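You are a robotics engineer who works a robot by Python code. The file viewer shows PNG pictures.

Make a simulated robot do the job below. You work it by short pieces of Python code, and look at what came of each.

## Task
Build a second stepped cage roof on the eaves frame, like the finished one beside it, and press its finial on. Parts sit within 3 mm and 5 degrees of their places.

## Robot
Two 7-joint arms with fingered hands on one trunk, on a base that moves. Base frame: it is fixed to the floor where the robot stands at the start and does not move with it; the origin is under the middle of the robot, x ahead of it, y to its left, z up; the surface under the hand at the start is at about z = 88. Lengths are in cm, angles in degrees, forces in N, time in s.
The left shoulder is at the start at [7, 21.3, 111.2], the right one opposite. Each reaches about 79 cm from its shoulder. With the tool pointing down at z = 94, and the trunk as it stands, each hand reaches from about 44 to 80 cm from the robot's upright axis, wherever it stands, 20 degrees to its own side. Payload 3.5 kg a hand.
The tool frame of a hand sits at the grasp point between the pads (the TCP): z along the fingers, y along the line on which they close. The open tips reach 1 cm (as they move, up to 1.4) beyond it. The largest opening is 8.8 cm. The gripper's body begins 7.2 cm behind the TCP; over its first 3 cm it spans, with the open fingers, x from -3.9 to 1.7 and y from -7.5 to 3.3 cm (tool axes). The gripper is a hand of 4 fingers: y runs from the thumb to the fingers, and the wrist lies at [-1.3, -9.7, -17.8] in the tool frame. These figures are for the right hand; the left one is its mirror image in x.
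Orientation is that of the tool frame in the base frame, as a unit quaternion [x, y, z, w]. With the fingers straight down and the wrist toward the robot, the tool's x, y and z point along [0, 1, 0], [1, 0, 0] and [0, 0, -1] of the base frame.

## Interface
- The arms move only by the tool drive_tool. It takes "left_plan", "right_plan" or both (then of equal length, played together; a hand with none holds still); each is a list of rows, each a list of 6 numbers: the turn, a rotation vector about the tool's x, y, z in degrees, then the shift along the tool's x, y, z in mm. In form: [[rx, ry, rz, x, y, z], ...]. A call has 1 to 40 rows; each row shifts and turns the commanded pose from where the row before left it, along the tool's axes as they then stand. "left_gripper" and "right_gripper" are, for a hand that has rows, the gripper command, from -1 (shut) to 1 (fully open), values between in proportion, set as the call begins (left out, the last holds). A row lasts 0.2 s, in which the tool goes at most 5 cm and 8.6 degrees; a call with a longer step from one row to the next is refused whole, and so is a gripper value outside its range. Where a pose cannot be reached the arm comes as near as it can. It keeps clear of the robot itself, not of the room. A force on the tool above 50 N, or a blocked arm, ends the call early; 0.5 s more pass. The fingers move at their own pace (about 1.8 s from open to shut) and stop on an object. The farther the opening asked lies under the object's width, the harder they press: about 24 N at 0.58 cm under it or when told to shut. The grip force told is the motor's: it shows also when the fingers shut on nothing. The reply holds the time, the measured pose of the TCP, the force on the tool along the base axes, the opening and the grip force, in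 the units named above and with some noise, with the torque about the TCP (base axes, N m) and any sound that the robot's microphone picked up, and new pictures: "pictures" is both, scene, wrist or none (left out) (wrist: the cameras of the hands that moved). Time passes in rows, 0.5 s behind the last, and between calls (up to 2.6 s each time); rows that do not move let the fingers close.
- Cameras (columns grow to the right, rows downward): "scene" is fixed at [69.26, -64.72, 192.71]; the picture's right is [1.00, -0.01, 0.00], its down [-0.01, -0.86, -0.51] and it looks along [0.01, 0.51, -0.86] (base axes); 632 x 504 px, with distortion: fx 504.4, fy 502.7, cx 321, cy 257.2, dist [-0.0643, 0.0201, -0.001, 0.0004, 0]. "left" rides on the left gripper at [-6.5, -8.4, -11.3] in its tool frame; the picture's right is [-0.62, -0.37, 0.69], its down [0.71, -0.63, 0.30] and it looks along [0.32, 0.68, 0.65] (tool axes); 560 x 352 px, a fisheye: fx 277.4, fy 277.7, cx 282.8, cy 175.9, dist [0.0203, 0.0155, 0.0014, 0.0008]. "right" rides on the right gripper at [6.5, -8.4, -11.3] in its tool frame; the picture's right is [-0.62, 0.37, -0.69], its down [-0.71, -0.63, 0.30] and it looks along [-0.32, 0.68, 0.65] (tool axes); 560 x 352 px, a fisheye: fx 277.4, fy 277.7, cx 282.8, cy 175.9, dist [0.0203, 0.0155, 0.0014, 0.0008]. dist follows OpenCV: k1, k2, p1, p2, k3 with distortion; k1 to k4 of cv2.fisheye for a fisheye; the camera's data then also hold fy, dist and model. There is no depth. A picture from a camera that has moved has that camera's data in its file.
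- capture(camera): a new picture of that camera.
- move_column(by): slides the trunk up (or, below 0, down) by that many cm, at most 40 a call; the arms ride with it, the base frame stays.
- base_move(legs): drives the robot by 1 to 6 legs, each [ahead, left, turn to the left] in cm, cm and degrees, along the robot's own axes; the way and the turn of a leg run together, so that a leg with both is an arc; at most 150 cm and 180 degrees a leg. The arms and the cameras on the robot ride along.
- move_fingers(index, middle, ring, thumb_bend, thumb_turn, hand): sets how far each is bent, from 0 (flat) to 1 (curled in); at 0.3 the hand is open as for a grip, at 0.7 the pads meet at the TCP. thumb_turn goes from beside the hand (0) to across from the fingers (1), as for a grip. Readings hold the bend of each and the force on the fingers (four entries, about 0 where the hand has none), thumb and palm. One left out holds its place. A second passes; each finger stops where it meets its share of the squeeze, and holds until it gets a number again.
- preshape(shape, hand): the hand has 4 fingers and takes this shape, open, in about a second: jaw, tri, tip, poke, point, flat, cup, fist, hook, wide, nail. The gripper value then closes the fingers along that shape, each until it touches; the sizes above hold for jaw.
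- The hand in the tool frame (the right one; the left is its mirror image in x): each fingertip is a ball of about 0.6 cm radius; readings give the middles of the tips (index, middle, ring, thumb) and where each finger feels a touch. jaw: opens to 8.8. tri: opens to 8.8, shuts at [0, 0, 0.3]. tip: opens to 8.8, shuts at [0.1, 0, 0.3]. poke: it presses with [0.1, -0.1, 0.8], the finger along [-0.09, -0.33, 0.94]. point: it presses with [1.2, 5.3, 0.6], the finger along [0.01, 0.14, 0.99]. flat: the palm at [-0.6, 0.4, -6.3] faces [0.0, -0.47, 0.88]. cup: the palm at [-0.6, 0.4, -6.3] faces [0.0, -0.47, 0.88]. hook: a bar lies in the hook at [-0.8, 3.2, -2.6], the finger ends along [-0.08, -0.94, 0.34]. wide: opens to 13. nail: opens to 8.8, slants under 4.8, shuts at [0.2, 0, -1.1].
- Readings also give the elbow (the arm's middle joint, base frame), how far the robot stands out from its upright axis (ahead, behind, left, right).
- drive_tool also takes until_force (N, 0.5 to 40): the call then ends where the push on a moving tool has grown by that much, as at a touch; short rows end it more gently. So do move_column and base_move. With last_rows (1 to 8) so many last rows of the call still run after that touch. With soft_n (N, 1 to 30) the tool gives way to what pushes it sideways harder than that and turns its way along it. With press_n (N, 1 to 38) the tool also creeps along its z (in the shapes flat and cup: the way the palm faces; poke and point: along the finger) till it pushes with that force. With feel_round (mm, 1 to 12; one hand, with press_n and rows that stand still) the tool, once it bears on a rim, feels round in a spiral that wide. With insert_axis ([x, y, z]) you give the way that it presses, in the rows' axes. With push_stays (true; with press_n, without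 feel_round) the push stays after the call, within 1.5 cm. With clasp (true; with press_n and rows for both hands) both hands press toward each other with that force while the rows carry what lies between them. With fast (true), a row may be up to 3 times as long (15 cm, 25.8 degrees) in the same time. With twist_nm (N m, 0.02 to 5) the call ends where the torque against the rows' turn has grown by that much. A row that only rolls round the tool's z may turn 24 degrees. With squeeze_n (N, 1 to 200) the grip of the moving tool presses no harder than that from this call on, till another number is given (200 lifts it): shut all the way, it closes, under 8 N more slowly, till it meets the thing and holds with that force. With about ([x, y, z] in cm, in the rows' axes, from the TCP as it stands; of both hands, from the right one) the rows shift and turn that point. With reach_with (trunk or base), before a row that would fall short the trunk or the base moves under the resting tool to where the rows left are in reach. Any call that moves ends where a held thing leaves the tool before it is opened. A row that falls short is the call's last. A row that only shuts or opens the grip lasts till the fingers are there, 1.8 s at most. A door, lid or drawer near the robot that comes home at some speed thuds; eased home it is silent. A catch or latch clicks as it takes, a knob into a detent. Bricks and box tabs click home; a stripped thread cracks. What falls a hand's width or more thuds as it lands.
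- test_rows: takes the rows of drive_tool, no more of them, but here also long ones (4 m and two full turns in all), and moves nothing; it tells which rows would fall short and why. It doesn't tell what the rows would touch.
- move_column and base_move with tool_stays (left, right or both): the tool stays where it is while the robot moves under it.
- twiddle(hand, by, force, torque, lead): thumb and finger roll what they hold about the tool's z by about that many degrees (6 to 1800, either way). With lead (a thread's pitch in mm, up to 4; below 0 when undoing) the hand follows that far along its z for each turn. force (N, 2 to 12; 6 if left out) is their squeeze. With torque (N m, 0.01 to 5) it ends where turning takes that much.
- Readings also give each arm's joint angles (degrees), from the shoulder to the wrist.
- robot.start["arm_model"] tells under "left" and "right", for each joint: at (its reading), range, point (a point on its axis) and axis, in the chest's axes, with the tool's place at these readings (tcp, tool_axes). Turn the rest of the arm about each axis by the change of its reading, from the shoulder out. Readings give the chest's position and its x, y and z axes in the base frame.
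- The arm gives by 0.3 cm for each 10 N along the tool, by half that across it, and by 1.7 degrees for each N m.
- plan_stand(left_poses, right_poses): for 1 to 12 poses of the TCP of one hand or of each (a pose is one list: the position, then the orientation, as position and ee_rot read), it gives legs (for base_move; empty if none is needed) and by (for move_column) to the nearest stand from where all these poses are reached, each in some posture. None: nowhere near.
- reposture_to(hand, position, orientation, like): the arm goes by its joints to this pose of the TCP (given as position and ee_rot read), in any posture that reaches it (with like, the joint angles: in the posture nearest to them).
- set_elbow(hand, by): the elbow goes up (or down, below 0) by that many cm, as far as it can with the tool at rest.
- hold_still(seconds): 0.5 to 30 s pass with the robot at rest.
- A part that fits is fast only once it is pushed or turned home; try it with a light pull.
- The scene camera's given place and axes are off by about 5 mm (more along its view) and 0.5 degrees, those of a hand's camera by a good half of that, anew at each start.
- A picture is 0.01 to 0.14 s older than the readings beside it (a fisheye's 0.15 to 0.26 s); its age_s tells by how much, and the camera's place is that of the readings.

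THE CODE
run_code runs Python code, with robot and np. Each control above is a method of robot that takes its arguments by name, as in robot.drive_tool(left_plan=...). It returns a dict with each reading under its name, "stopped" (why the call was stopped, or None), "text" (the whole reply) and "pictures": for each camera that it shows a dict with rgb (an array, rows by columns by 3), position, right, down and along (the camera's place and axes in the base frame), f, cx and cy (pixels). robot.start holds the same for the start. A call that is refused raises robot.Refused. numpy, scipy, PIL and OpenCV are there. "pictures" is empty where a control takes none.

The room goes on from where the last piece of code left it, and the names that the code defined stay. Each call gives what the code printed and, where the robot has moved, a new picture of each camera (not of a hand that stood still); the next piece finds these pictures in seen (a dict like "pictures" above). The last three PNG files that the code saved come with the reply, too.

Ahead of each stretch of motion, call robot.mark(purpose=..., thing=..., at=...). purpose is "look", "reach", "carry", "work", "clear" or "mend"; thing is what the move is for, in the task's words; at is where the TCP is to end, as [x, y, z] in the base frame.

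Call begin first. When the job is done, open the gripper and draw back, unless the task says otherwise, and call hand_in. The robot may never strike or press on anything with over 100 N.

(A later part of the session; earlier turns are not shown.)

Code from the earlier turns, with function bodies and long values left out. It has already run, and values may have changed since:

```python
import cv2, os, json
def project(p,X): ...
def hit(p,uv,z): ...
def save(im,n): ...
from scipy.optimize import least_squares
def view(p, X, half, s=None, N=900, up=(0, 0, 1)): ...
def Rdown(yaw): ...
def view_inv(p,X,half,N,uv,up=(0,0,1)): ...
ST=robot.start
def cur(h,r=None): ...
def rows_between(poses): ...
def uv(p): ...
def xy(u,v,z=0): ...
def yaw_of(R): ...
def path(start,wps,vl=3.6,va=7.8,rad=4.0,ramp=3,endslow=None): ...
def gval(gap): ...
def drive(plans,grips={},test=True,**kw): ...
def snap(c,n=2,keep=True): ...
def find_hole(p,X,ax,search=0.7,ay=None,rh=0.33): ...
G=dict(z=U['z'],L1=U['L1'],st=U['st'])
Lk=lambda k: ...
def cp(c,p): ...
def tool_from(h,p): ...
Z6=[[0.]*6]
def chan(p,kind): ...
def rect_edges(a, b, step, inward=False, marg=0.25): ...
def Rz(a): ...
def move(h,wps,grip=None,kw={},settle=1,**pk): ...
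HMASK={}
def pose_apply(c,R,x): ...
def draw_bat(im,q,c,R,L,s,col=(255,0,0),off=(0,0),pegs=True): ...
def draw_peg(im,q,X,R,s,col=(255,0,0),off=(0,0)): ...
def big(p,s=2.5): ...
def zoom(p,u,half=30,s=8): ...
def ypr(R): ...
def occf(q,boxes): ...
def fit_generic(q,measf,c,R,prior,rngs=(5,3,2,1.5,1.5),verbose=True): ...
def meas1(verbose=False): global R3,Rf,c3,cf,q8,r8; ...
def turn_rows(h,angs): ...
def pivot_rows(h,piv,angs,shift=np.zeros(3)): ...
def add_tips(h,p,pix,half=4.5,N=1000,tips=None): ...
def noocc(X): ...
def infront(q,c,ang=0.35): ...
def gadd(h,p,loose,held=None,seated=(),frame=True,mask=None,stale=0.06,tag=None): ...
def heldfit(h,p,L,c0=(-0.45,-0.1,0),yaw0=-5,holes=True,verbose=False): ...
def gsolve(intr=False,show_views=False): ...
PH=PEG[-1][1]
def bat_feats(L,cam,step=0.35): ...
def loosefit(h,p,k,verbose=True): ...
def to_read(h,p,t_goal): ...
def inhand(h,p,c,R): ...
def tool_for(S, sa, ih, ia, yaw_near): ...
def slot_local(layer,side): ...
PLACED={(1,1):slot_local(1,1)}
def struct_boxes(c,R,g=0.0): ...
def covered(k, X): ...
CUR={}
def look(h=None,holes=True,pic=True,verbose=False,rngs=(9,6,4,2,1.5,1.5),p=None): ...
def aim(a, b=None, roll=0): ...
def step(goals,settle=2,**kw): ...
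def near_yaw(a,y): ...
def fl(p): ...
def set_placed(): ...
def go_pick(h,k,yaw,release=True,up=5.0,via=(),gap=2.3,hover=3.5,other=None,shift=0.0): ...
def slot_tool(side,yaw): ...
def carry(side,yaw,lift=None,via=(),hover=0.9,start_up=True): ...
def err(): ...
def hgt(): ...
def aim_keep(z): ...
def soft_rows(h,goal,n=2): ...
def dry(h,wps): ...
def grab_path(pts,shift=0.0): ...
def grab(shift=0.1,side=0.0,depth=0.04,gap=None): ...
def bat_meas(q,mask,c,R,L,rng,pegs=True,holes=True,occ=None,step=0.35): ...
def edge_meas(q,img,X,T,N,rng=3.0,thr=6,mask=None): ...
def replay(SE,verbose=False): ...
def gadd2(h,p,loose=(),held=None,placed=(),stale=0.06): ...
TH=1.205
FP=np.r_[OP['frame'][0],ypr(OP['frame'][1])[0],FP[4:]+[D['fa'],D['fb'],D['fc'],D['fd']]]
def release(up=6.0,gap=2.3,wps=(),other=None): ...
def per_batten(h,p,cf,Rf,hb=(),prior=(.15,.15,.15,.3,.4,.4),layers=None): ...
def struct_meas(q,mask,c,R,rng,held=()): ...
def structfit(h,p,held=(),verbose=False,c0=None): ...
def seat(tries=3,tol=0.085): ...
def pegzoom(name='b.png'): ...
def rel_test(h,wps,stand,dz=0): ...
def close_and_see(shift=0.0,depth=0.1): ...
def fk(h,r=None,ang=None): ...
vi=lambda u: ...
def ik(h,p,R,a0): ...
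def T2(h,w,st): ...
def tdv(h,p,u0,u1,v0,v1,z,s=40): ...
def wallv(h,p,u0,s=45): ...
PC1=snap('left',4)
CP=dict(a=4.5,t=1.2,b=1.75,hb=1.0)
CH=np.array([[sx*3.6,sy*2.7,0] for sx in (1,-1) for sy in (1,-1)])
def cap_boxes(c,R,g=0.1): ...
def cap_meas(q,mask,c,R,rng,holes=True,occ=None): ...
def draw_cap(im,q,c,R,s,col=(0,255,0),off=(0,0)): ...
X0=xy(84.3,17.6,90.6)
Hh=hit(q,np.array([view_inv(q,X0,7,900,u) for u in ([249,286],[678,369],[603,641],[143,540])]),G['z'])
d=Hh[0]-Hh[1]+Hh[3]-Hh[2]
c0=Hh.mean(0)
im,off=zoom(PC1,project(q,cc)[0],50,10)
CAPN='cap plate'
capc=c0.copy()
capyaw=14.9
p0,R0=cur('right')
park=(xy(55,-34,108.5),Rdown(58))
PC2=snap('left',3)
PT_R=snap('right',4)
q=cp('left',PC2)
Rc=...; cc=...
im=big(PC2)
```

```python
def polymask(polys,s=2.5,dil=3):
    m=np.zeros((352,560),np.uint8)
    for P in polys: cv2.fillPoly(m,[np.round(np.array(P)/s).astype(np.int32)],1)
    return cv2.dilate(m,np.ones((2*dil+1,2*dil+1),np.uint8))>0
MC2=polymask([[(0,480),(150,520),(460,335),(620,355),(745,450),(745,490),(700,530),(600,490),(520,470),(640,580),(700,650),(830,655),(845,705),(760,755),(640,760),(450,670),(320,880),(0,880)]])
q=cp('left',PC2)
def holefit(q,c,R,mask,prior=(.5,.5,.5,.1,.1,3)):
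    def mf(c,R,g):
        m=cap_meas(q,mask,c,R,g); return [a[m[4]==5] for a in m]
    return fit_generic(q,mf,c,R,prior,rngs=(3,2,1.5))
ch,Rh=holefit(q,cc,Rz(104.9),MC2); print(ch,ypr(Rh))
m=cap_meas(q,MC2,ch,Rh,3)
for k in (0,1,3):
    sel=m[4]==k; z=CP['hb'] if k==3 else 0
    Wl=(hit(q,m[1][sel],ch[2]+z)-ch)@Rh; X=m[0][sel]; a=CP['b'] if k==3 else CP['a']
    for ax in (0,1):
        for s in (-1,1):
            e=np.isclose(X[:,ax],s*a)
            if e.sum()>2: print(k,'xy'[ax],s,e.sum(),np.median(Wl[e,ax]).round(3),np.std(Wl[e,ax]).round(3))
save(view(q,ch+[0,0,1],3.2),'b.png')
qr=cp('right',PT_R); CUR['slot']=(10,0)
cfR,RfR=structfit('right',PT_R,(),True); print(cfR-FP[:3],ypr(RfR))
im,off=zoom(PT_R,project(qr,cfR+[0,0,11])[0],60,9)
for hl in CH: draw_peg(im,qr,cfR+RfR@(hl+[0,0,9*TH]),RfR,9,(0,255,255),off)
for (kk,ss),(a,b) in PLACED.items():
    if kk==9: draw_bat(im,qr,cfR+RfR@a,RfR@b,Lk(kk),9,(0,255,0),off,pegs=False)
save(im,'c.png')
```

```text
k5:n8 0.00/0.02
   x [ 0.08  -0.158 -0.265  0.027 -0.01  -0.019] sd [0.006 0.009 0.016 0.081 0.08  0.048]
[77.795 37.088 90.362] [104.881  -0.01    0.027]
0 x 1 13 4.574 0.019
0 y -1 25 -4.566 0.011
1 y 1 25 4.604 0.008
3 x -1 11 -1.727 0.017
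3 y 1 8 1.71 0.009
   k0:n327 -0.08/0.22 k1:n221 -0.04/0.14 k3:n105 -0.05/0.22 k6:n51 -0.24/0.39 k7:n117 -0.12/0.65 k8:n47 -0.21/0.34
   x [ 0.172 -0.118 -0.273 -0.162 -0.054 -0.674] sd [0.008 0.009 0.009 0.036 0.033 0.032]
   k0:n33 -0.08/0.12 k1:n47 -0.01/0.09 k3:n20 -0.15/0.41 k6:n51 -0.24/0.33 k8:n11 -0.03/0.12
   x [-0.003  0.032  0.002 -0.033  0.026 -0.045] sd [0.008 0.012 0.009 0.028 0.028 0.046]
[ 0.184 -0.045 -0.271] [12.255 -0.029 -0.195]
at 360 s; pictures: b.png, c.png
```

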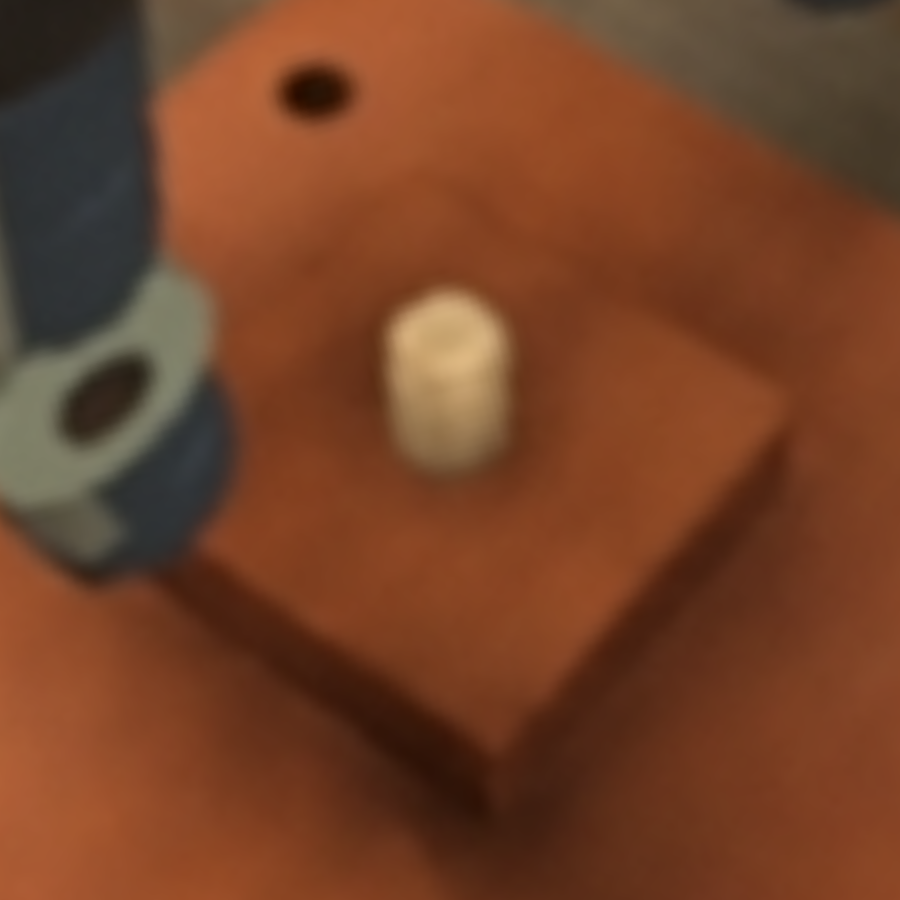

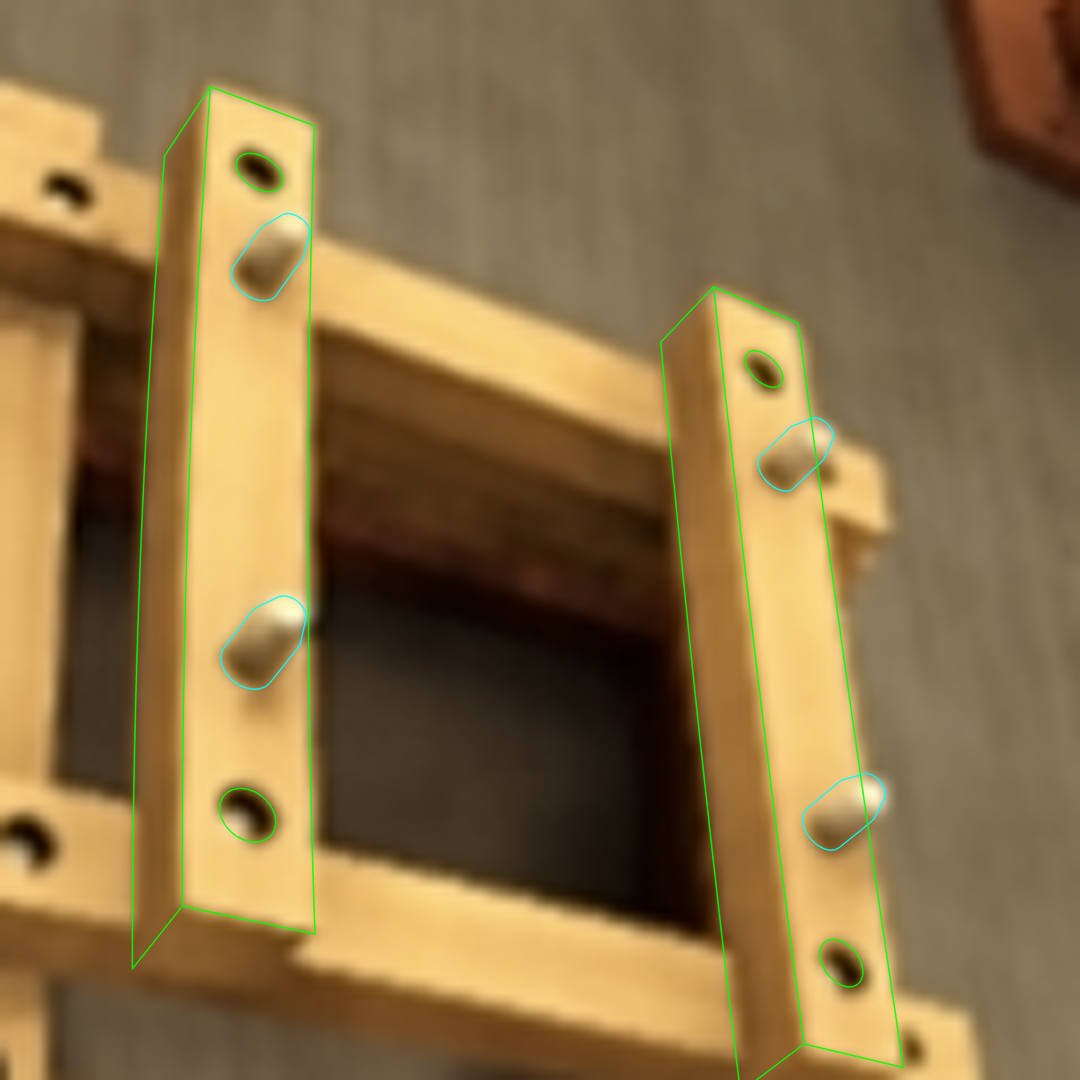

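```python
CP.update(a=4.59,b=1.73)
cc,Rc=fit_generic(q,lambda c,R,g:cap_meas(q,MC2,c,R,g),ch,Rh,(.5,.5,.3,.15,.15,3),rngs=(2,1.5)); print(cc,ypr(Rc))
yw=ypr(Rc)[0]-90; g=to_read('left',PC2,cc+[0,0,0.97])
r=move('left',[(g+[0,0,1.4],Rdown(yw)),(g,Rdown(yw))],vl=1.0,endslow=0.3,ramp=2,rad=0.5,settle=0,kw=dict(until_force=3))
print(g,ST.get('left_touch'))
if cur('left')[0][2]<g[2]+0.3:
    drive({'left':Z6*2},{'left':-1},squeeze_n=12,test=False)
    print(ST['left_fingertips'],ST.get('left_touch'))
PC3=snap('left',3); q=cp('left',PC3); im=big(PC3); draw_cap(im,q,cc,Rc,2.5); save(im,'a.png')
```

```text
k0:n39 -0.08/0.09 k1:n26 0.07/0.09 k3:n19 -0.16/0.23 k5:n8 -0.09/0.09
   x [-0.005  0.016  0.011  0.133  0.188 -0.065] sd [0.006 0.005 0.011 0.087 0.096 0.06 ]
[77.78  37.079 90.373] [104.816   0.178   0.16 ]
left t 362.7 p [77.66 37.23 91.4 ] uv [84.142 18.366] yaw 15.21 tilt [0.07  0.091] F [-0.4, 0.5, 0.8] T [0.01, 0.02, -0.01] gap 4.84 grip 0.0 ff [0.0, 0.0, 0.0, 0.0, 0.0, 0.0] stop stopped in row 6 (left hand): the force on the tool changed by as much as was asked; the commanded pose now lies on the row's line, as far along as the tool got
[77.758 37.101 91.014] None
at 363 s; pictures: scene, left, a.png
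```

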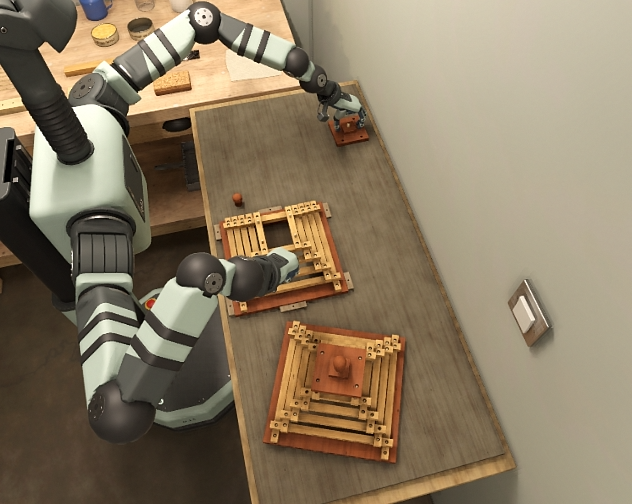

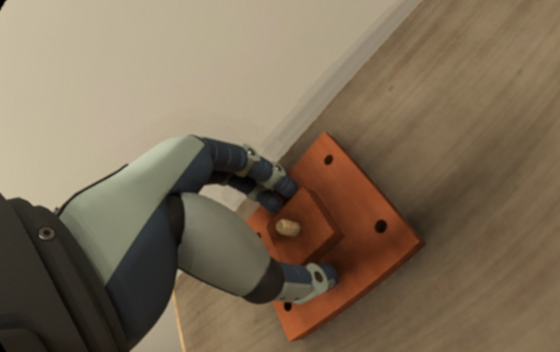

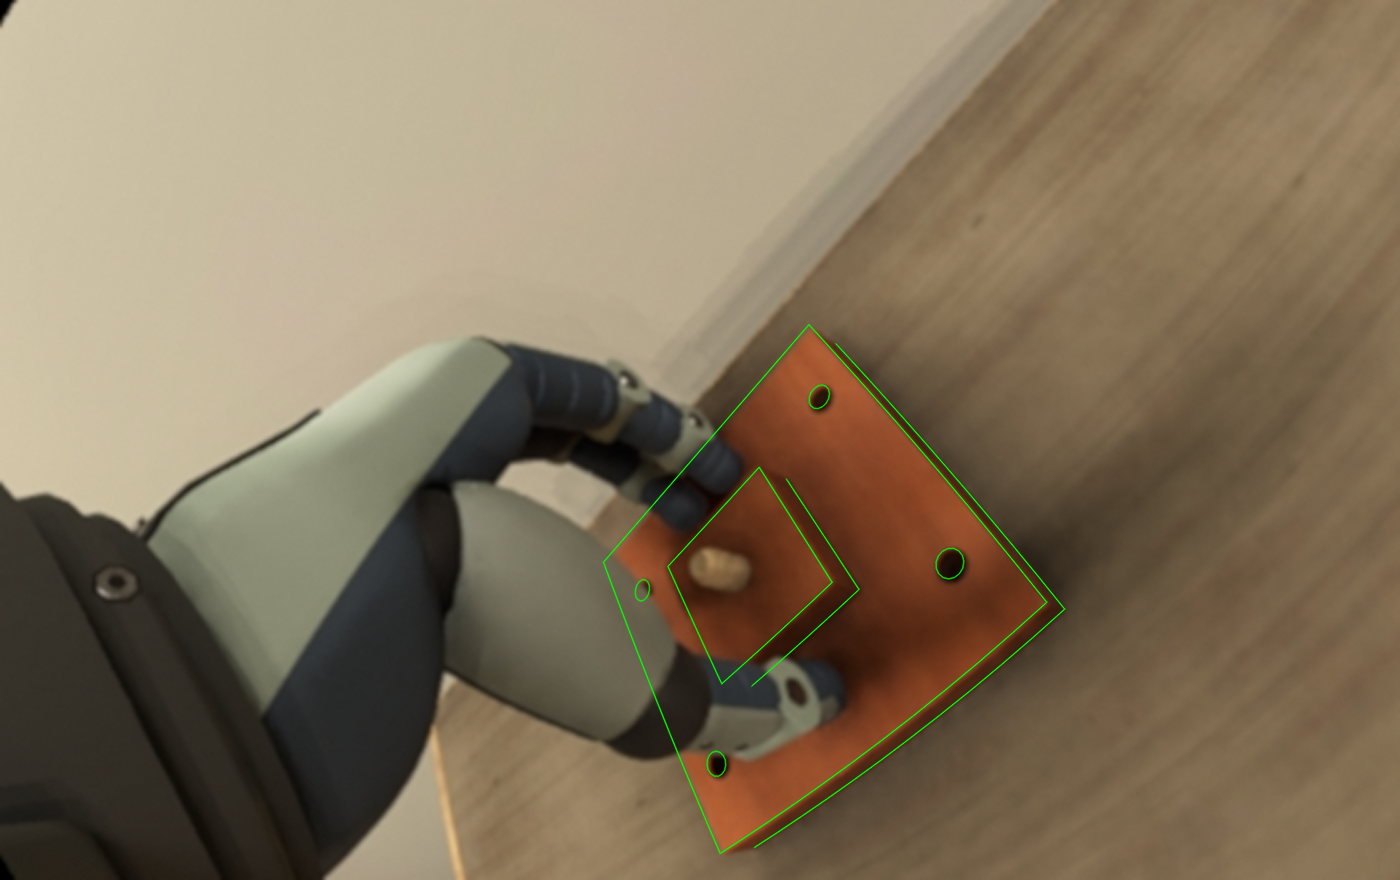

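```python
c3,R3=fit_generic(q,lambda c,R,g:cap_meas(q,MC2,c,R,g),cc,Rc,(.5,.5,.3,.3,.3,3),rngs=(3,2,1.5))
t,Rt=tool_from('left',PC3); rel=R3.T@(t-c3); print('TCP in cap frame',rel)
if rel[2]<1.25:
    rows=rows_between([cur('left'),(cur('left')[0]-[0,0,max(0,rel[2]-1.03)],cur('left')[1])])
    drive({'left':rows+Z6*2},{'left':-1},squeeze_n=12,test=False)
    print(ST['left_fingertips'])
    PC4=snap('left',3); q=cp('left',PC4); im=big(PC4); draw_cap(im,q,c3,R3,2.5); save(im,'a.png')
```

```text
k0:n19 -0.02/0.06 k1:n45 -0.02/0.10 k3:n17 -0.02/0.22 k5:n4 0.01/0.14
   x [ 0.03   0.008 -0.144 -0.003 -0.15   0.041] sd [0.004 0.006 0.01  0.104 0.105 0.061]
TCP in cap frame [-0.004  0.005  1.246]
left t 363.8 p [77.77 37.21 91.42] uv [84.244 18.321] yaw 15.21 tilt [-0.252  0.048] F [0.0, 0.7, 5.8] T [-0.04, 0.03, 0.04] gap 3.24 grip 0.0 ff [3.1, 0.1, 0.0, 0.0, 3.4, 0.0] stop None
[[-0.83, 2.18, 0.36], [0.7, 2.29, 0.3], [2.13, -0.55, -4.6], [0.05, -2.53, 0.31]]
at 364 s; pictures: scene, left, a.png
```

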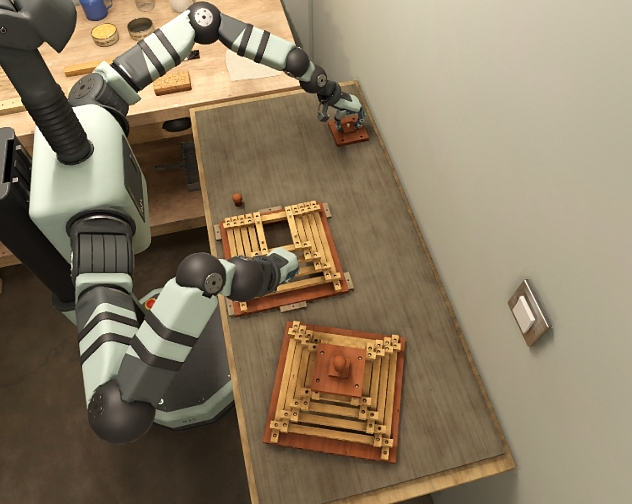

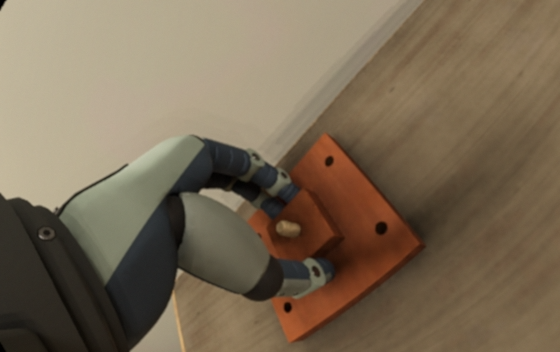

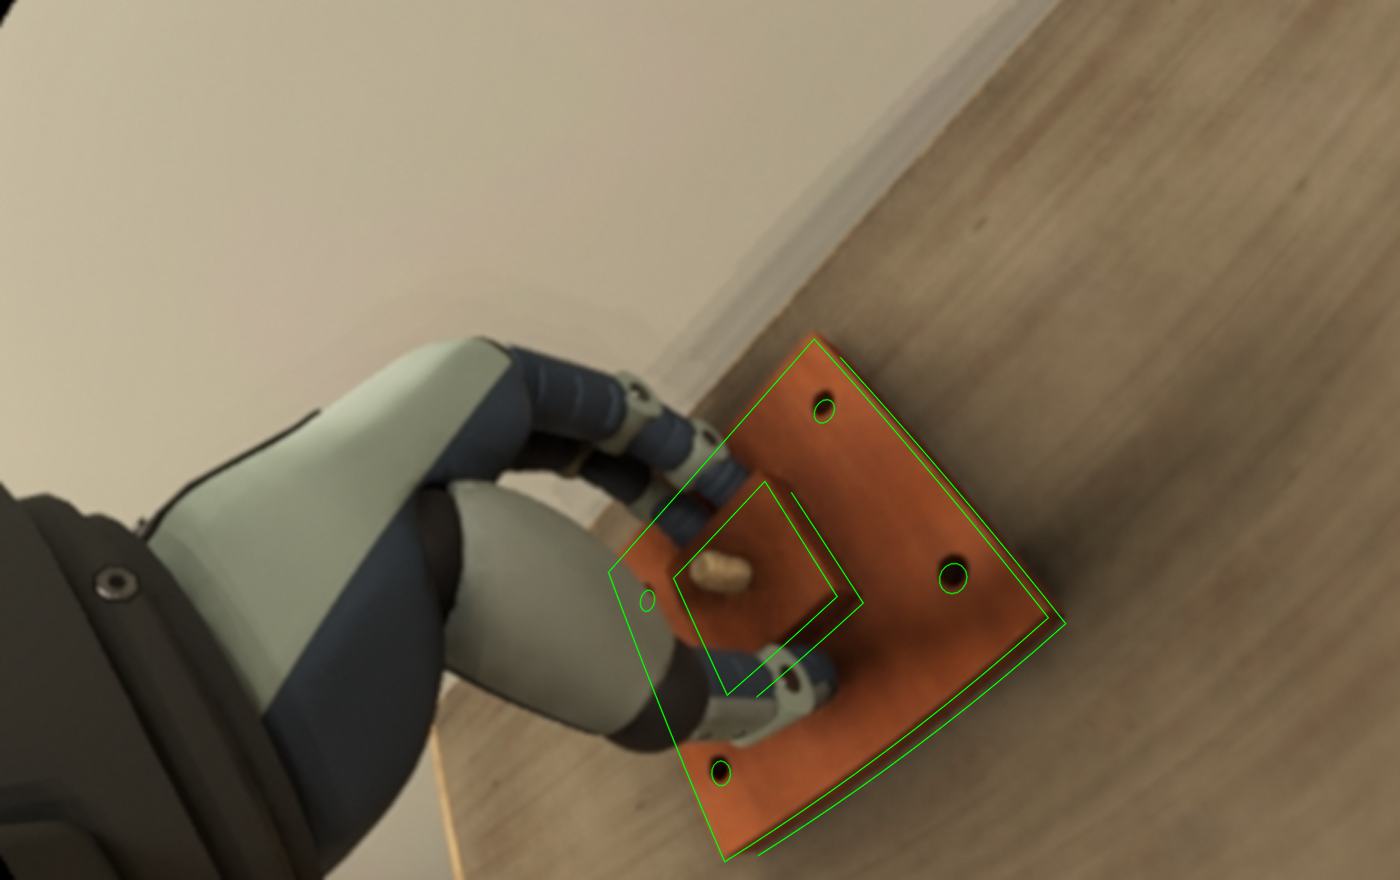

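```python
drive({'left':Z6*2},test=False)
print(ST['left_fingertips'],ST['text'][:900])
PC4=snap('left',3); q=cp('left',PC4); save(big(PC4),'a.png')
```

```text
left t 364.7 p [77.75 37.03 91.39] uv [84.183 18.15 ] yaw 15.11 tilt [ 0.091 -0.07 ] F [-1.3, -0.7, 4.3] T [-0.02, 0.06, 0.04] gap 3.07 grip 11.9 ff [7.0, 4.4, 0.0, 0.1, 14.2, 0.1] stop None
[[-0.71, 2.17, 0.29], [0.77, 2.15, 0.26], [2.1, -0.6, -4.9], [0.06, -2.19, 0.3]] clock: 364.7
left_position: [77.75, 37.03, 91.39]
left_ee_rot: [0.608, 0.794, -0.001, 0.0]
left_wrist_force: [-1.3, -0.7, 4.3]
left_mean force: [-0.92, -0.38, 4.77]
left_ft_torque: [-0.02, 0.06, 0.04]
left_finger_gap: 3.07
left_grasp_force: 11.9
left_shape: tri
left_bend: [0.56, 0.56, 0.97, 0.57, 1.0]
left_finger forces: [7.0, 4.4, 0.0, 0.1, 14.2, 0.1]
left_fingertips: [[-0.71, 2.17, 0.29], [0.77, 2.15, 0.26], [2.1, -0.6, -4.9], [0.06, -2.19, 0.3]]
left_touch: [[-0.78, 1.92, 0.49], [0.7, 1.78, 0.33], -, [-0.1, -1.97, 0.49]]
left_joint angles: [109.8, 27.0, 43.6, 71.3, 35.0, 0.5, -37.4]
left_elbow: [43.26, 37.79, 123.35]
right_position: [61.28, -20.42, 108.34]
right_ee_rot: [0.275, 0.962, 0.003, 0.0]
right_wrist_force: [-1.3, -0.5, -0.4]
right_mean force: [-0.05, -0.26, -0.05]
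right_ft_torque: [0.03, 0.01, 0.0]
right_finger_gap: 2.13
right_grasp_force: 0.0
right_shape: tri
right_bend: [0.
at 365 s; pictures: scene, a.png
```

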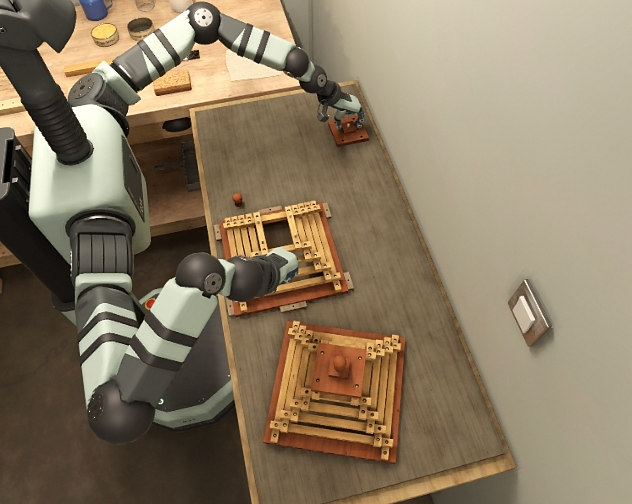

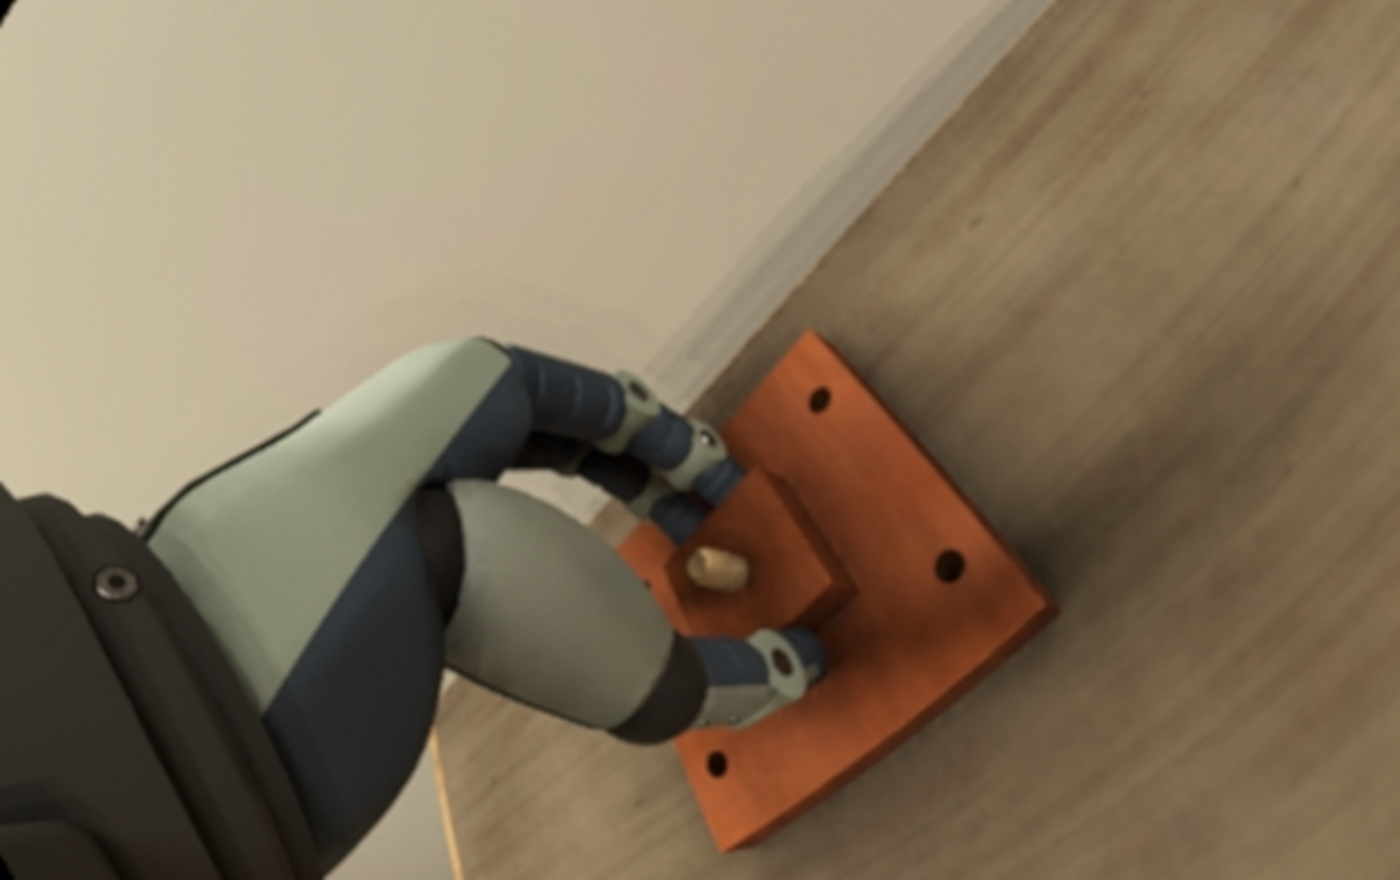

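```python
MC4=polymask([[(0,480),(150,520),(460,335),(630,370),(720,425),(748,470),(690,545),(620,510),(520,480),(600,540),(680,630),(810,625),(828,670),(760,725),(650,745),(450,670),(320,880),(0,880)]])
c4,R4=fit_generic(q,lambda c,R,g:cap_meas(q,MC4,c,R,g),c3,R3,(.5,.5,.3,2,2,3),rngs=(5,3,2,1.5))
t,Rt=tool_from('left',PC4); CIN=(Rt.T@(c4-t),Rt.T@R4); print(CIN[0],ypr(R4))
Sc=FP[:3]+[0,0,9*TH+CP['t']]; Rsc=Rz(FP[3]-0.3)
tR=Rsc@CIN[1].T; tp=Sc-tR@CIN[0]; print(tp,yaw_of(tR))
p0,R0=cur('left')
wps=[(p0+[0,0,9],R0),(xy(74,6,108.5),Rdown(-22)),(np.r_[tp[:2],108.8],tR),(tp+[0,0,PH+0.9],tR)]
print(dry('left',wps))
robot.mark(purpose='carry',thing=CAPN+' onto the four top pegs',at=fl(tp))
move('left',wps,rad=3.0,endslow=0.45,settle=1,vl=3.0,va=6.5,ramp=4)
PC5=snap('left',2); PR5=snap('right',3); save(big(PC5),'a.png'); save(zoom(PR5,(205,60),60,9)[0],'b.png')
```

```text
k0:n19 -0.06/0.07 k1:n44 -0.02/0.06 k3:n14 0.02/0.16 k5:n6 -0.00/0.06
   x [-0.095 -0.067  0.089 -0.243 -0.066 -0.176] sd [0.005 0.006 0.009 0.127 0.124 0.056]
[0.049 0.046 1.25 ] [104.681  -0.038  -0.086]
[ 60.052  -3.752 103.578] -76.93768702904782
every row is in reach
left t 371.0 p [ 60.19  -3.72 104.98] uv [ 57.72  -17.467] yaw -76.90 tilt [0.114 0.013] F [-0.3, 0.1, -0.8] T [0.02, -0.03, -0.03] gap 3.05 grip 12.2 ff [6.4, 5.5, 0.1, 0.0, 12.3, 0.0] stop None
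at 371 s; pictures: scene, left, a.png, b.png
```

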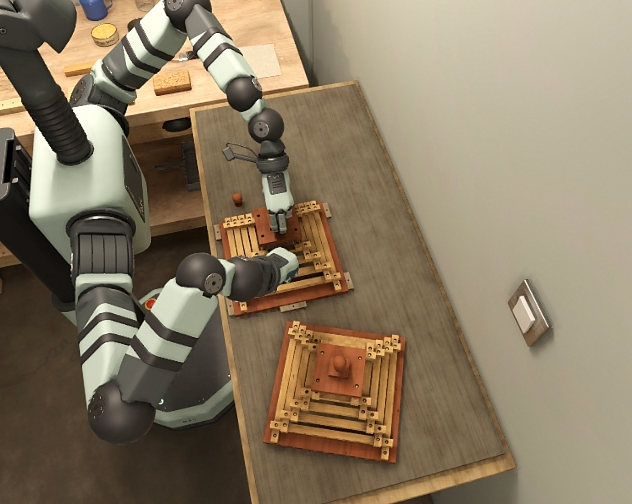

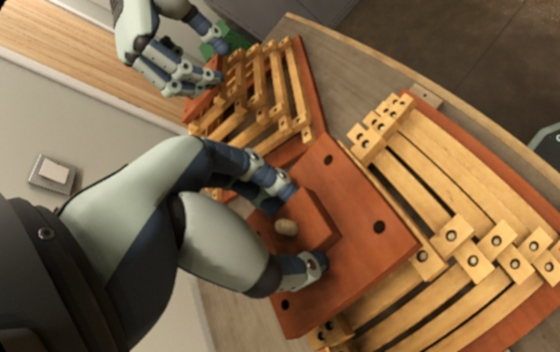

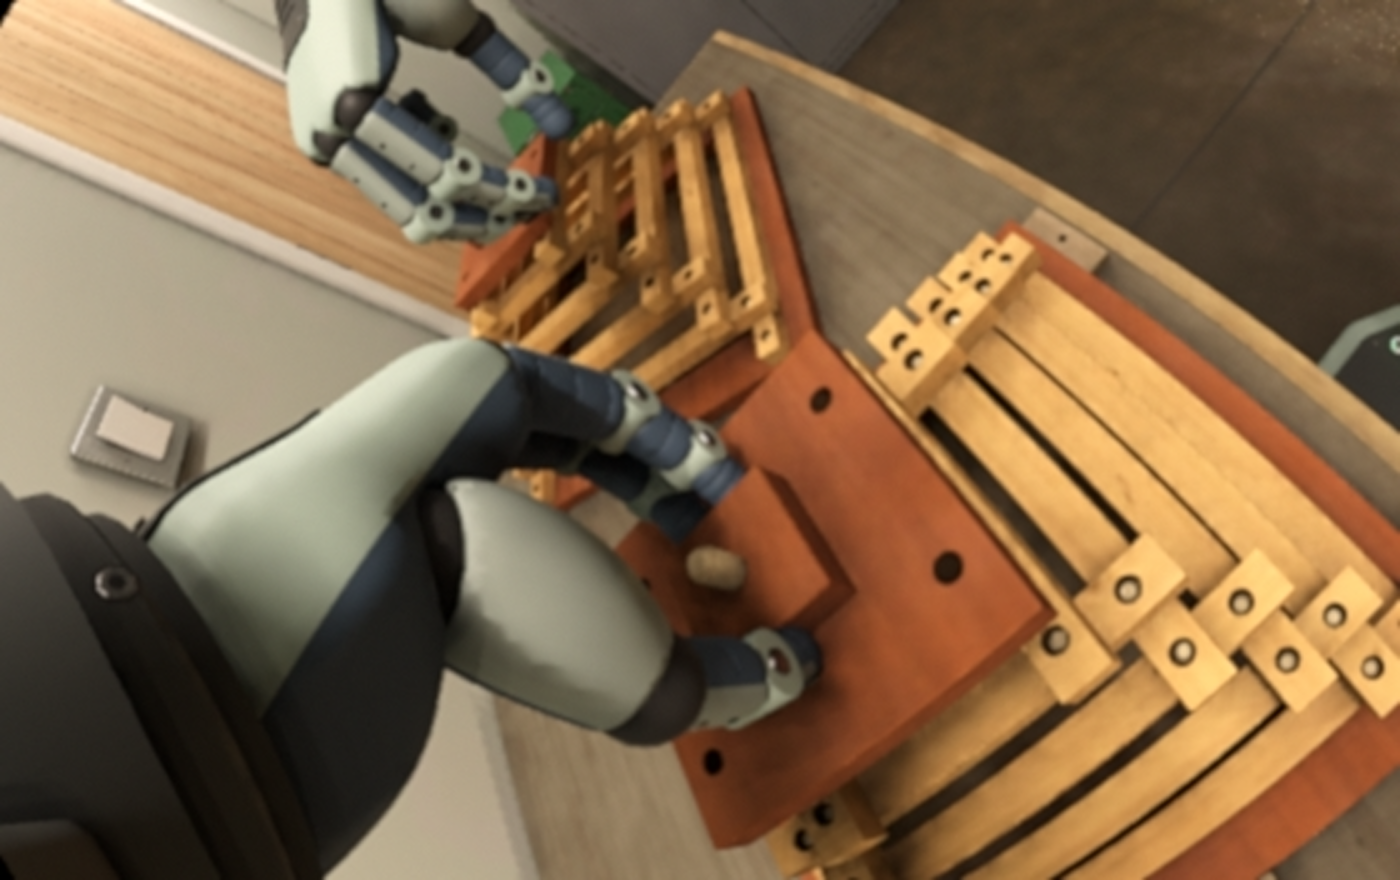

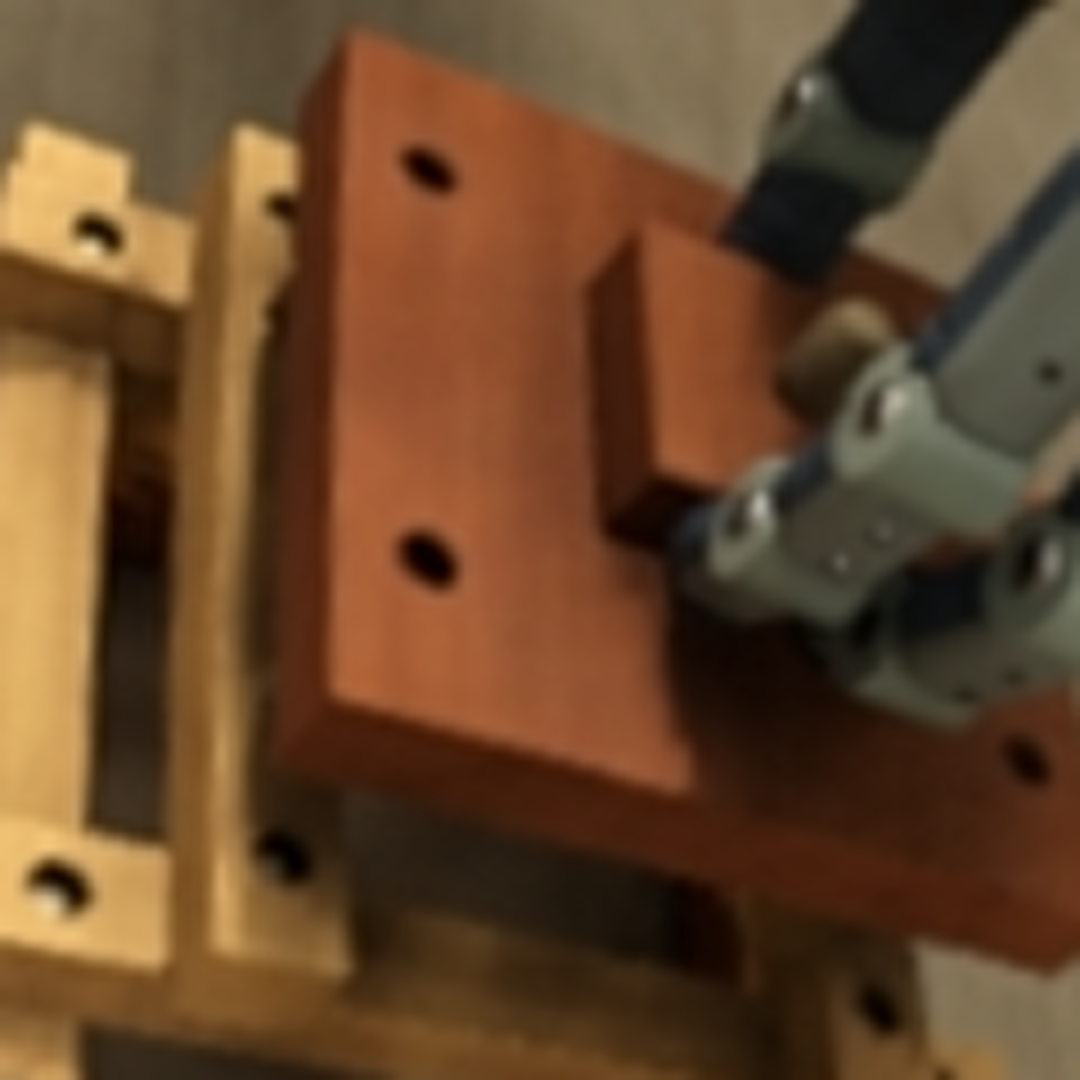

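```python
def lefthand_boxes(q_shift=np.zeros(3)):
    t,Rt=cur('left'); 
    return [(t+Rt@[0,3.0,-2.2],Rt,np.array([1.9,1.9,3.2])),(t+Rt@[0,-3.0,-2.2],Rt,np.array([1.1,1.8,3.2])),(t+Rt@[0.8,-1,-9],Rt,np.array([3.5,6,5]))]
def joint(views,x0,meas_part,rngs=(5,3,2,1.5,1.5),prior_rel=(1,1,1,5,5,5),verbose=True):
    # views: (hand, pic, mask, extra boxes, cf0, Rf0); x0 = part pose in roof frame
    n=len(views); x=np.zeros(6*n+6); qs=[cp(v[0],v[1]) for v in views]
    pri=np.r_[np.tile((.25,.25,.25,.15,.15,.4),n),prior_rel]
    def poses(x,i):
        cf,Rf=pose_apply(views[i][4],views[i][5],x[6*i:6*i+6]); cl,Rl=pose_apply(*x0,x[-6:]); return cf,Rf,cf+Rf@cl,Rf@Rl
    for rng in rngs:
        ms=[]
        for i,v in enumerate(views):
            cf,Rf,c,R=poses(x,i); ms.append((struct_meas(qs[i],v[2],cf,Rf,min(rng,4),cap_boxes(c,R,0.25)+v[3]),meas_part(qs[i],v[2],c,R,rng,occ=occf(qs[i],v[3]))))
        def res(x,parts=False):
            out=[]
            for i in range(n):
                cf,Rf,c,R=poses(x,i)
                for m,(a,A) in zip(ms[i],((cf,Rf),(c,R))): out.append(((project(qs[i],m[0]@A.T+a)-m[1])*m[2]).sum(1)*(1 if parts else m[3]/0.25))
            return out if parts else np.concatenate(out)
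        f=max(1,rng/1.5)
        so=least_squares(lambda x:np.r_[(lambda r:np.sign(r)*f*np.sqrt(np.log1p((r/f)**2)))(res(x)),x/pri],x); x=so.x
    if verbose:
        for r,m in zip(res(x,True),[m for mm in ms for m in mm]): print('   ',' '.join('k%d:n%d %.2f/%.2f'%(k,(m[4]==k).sum(),-np.median(r[m[4]==k]),np.median(np.abs(r[m[4]==k]))) for k in np.unique(m[4])))
        print('   sd rel',np.sqrt(np.diag(np.linalg.inv(so.jac.T@so.jac)))[-6:])
    return pose_apply(*x0,x[-6:]),[poses(x,i) for i in range(n)]
# per-layer offsets from the free view
qr=cp('right',PT_R); mm=struct_meas(qr,HMASK['right'],cfR,RfR,2,())
for k in range(0,10):
    sel=(np.abs(mm[0][:,2]-k*TH)<0.1)&(mm[4]!=6)
    if sel.sum()<10: continue
    m=[a[sel] for a in mm]
    def rs(x):
        c,R=pose_apply(cfR,RfR,np.r_[x[:2],0,0,0,x[2]]); return ((project(qr,m[0]@R.T+c)-m[1])*m[2]).sum(1)
    so=least_squares(lambda x:np.r_[rs(x)/0.25,x/[.2,.2,.5]],np.zeros(3),loss='cauchy'); print(k,sel.sum(),so.x,np.sqrt(np.diag(np.linalg.inv(so.jac.T@so.jac))))
def caplook(PL,PR,verbose=True):
    global CIN
    t,Rt=tool_from('left',PL); qL=cp('left',PL)
    c,R=fit_generic(qL,lambda c,R,g:cap_meas(qL,MC4,c,R,g),t+Rt@CIN[0],Rt@CIN[1],(.3,.3,.2,3,3,3),rngs=(4,3,2,1.5),verbose=False)
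    cf,Rf=fit_generic(qL,lambda a,A,g:struct_meas(qL,MC4,a,A,g,cap_boxes(c,R,0.25)),FP[:3],Rz(FP[3]),(.2,.2,.15,.06,.06,.3),rngs=(4,3,2,1.5),verbose=False)
    x0=(Rf.T@(c-cf),Rf.T@R); VL=('left',PL,MC4,[],cf,Rf); VR=('right',PR,HMASK['right'],lefthand_boxes(),cfR,RfR)
    def ends(rel): return np.array([rel[0]+rel[1]@(hl-[0,0,CP['t']])-hl-[0,0,9*TH+PH] for hl in CH])
    if verbose:
        print('left only ',ends(x0).round(2).tolist())
        print('right only',ends(joint([VR],x0,cap_meas,verbose=False)[0]).round(2).tolist())
    rel,ps=joint([VL,VR],x0,cap_meas,verbose=verbose); E=ends(rel); print('joint     ',E.round(2).tolist(),'ypr',ypr(rel[1]))
    CIN=(Rt.T@(ps[0][2]-t),Rt.T@ps[0][3]); CC.update(p=PL,rel=rel,ps=ps,E=E)
    for (h,p),pp,nm in zip((('left',PL),('right',PR)),ps,('a.png','b.png')):
        q=cp(h,p); s=2.5 if h=='left' else 7; im,off=(big(p),(0,0)) if h=='left' else zoom(p,project(q,pp[2])[0]+[-20,25],80,7)
        draw_cap(im,q,pp[2],pp[3],s,(0,255,255),off)
        for (kk,ss),(a,b) in PLACED.items():
            if kk>=7: draw_bat(im,q,pp[0]+pp[1]@a,pp[1]@b,Lk(kk),s,(0,255,0),off,pegs=False)
        save(im,nm)
CC={}
caplook(PC5,PR5)
```

```text
0 115 [ 0.072 -0.136  0.055] [0.007 0.009 0.047]
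1 65 [ 0.066 -0.025  0.019] [0.005 0.024 0.044]
2 80 [ 0.05  -0.064 -0.006] [0.01  0.006 0.042]
3 57 [ 0.017 -0.023 -0.01 ] [0.005 0.014 0.051]
4 80 [-0.013 -0.027  0.059] [0.022 0.005 0.051]
5 60 [-0.027 -0.047  0.054] [0.006 0.011 0.061]
6 73 [-0.054 -0.053  0.116] [0.018 0.005 0.059]
7 75 [-0.028 -0.055 -0.126] [0.005 0.009 0.057]
8 103 [-0.007 -0.031 -0.176] [0.012 0.005 0.076]
9 112 [-0.005  0.02   0.097] [0.004 0.011 0.07 ]
left only  [[0.33, -0.15, 0.53], [0.27, -0.15, 0.48], [0.33, -0.08, 0.53], [0.28, -0.08, 0.48]]
right only [[-0.15, -0.32, 1.2], [-0.03, -0.31, 0.84], [-0.15, -0.49, 1.41], [-0.03, -0.48, 1.05]]
    k0:n201 -0.08/0.23 k1:n93 -0.09/0.19 k3:n65 0.04/0.18 k7:n37 0.12/0.21 k8:n110 -0.42/0.45
    k0:n18 -0.13/0.22 k1:n34 0.02/0.07 k3:n14 -0.32/0.32 k5:n6 -0.11/0.17
    k0:n216 -0.07/0.25 k1:n105 -0.07/0.29 k3:n39 -0.17/0.20 k7:n59 -0.25/0.30
    k0:n6 0.34/0.34 k1:n38 -0.01/0.06 k3:n6 -1.21/1.21
   sd rel [0.007 0.007 0.011 0.119 0.112 0.062]
joint      [[0.38, -0.17, 0.48], [0.33, -0.17, 0.44], [0.38, -0.11, 0.47], [0.33, -0.11, 0.43]] ypr [-0.454 -0.091  0.418]
at 371 s; pictures: a.png, b.png
```

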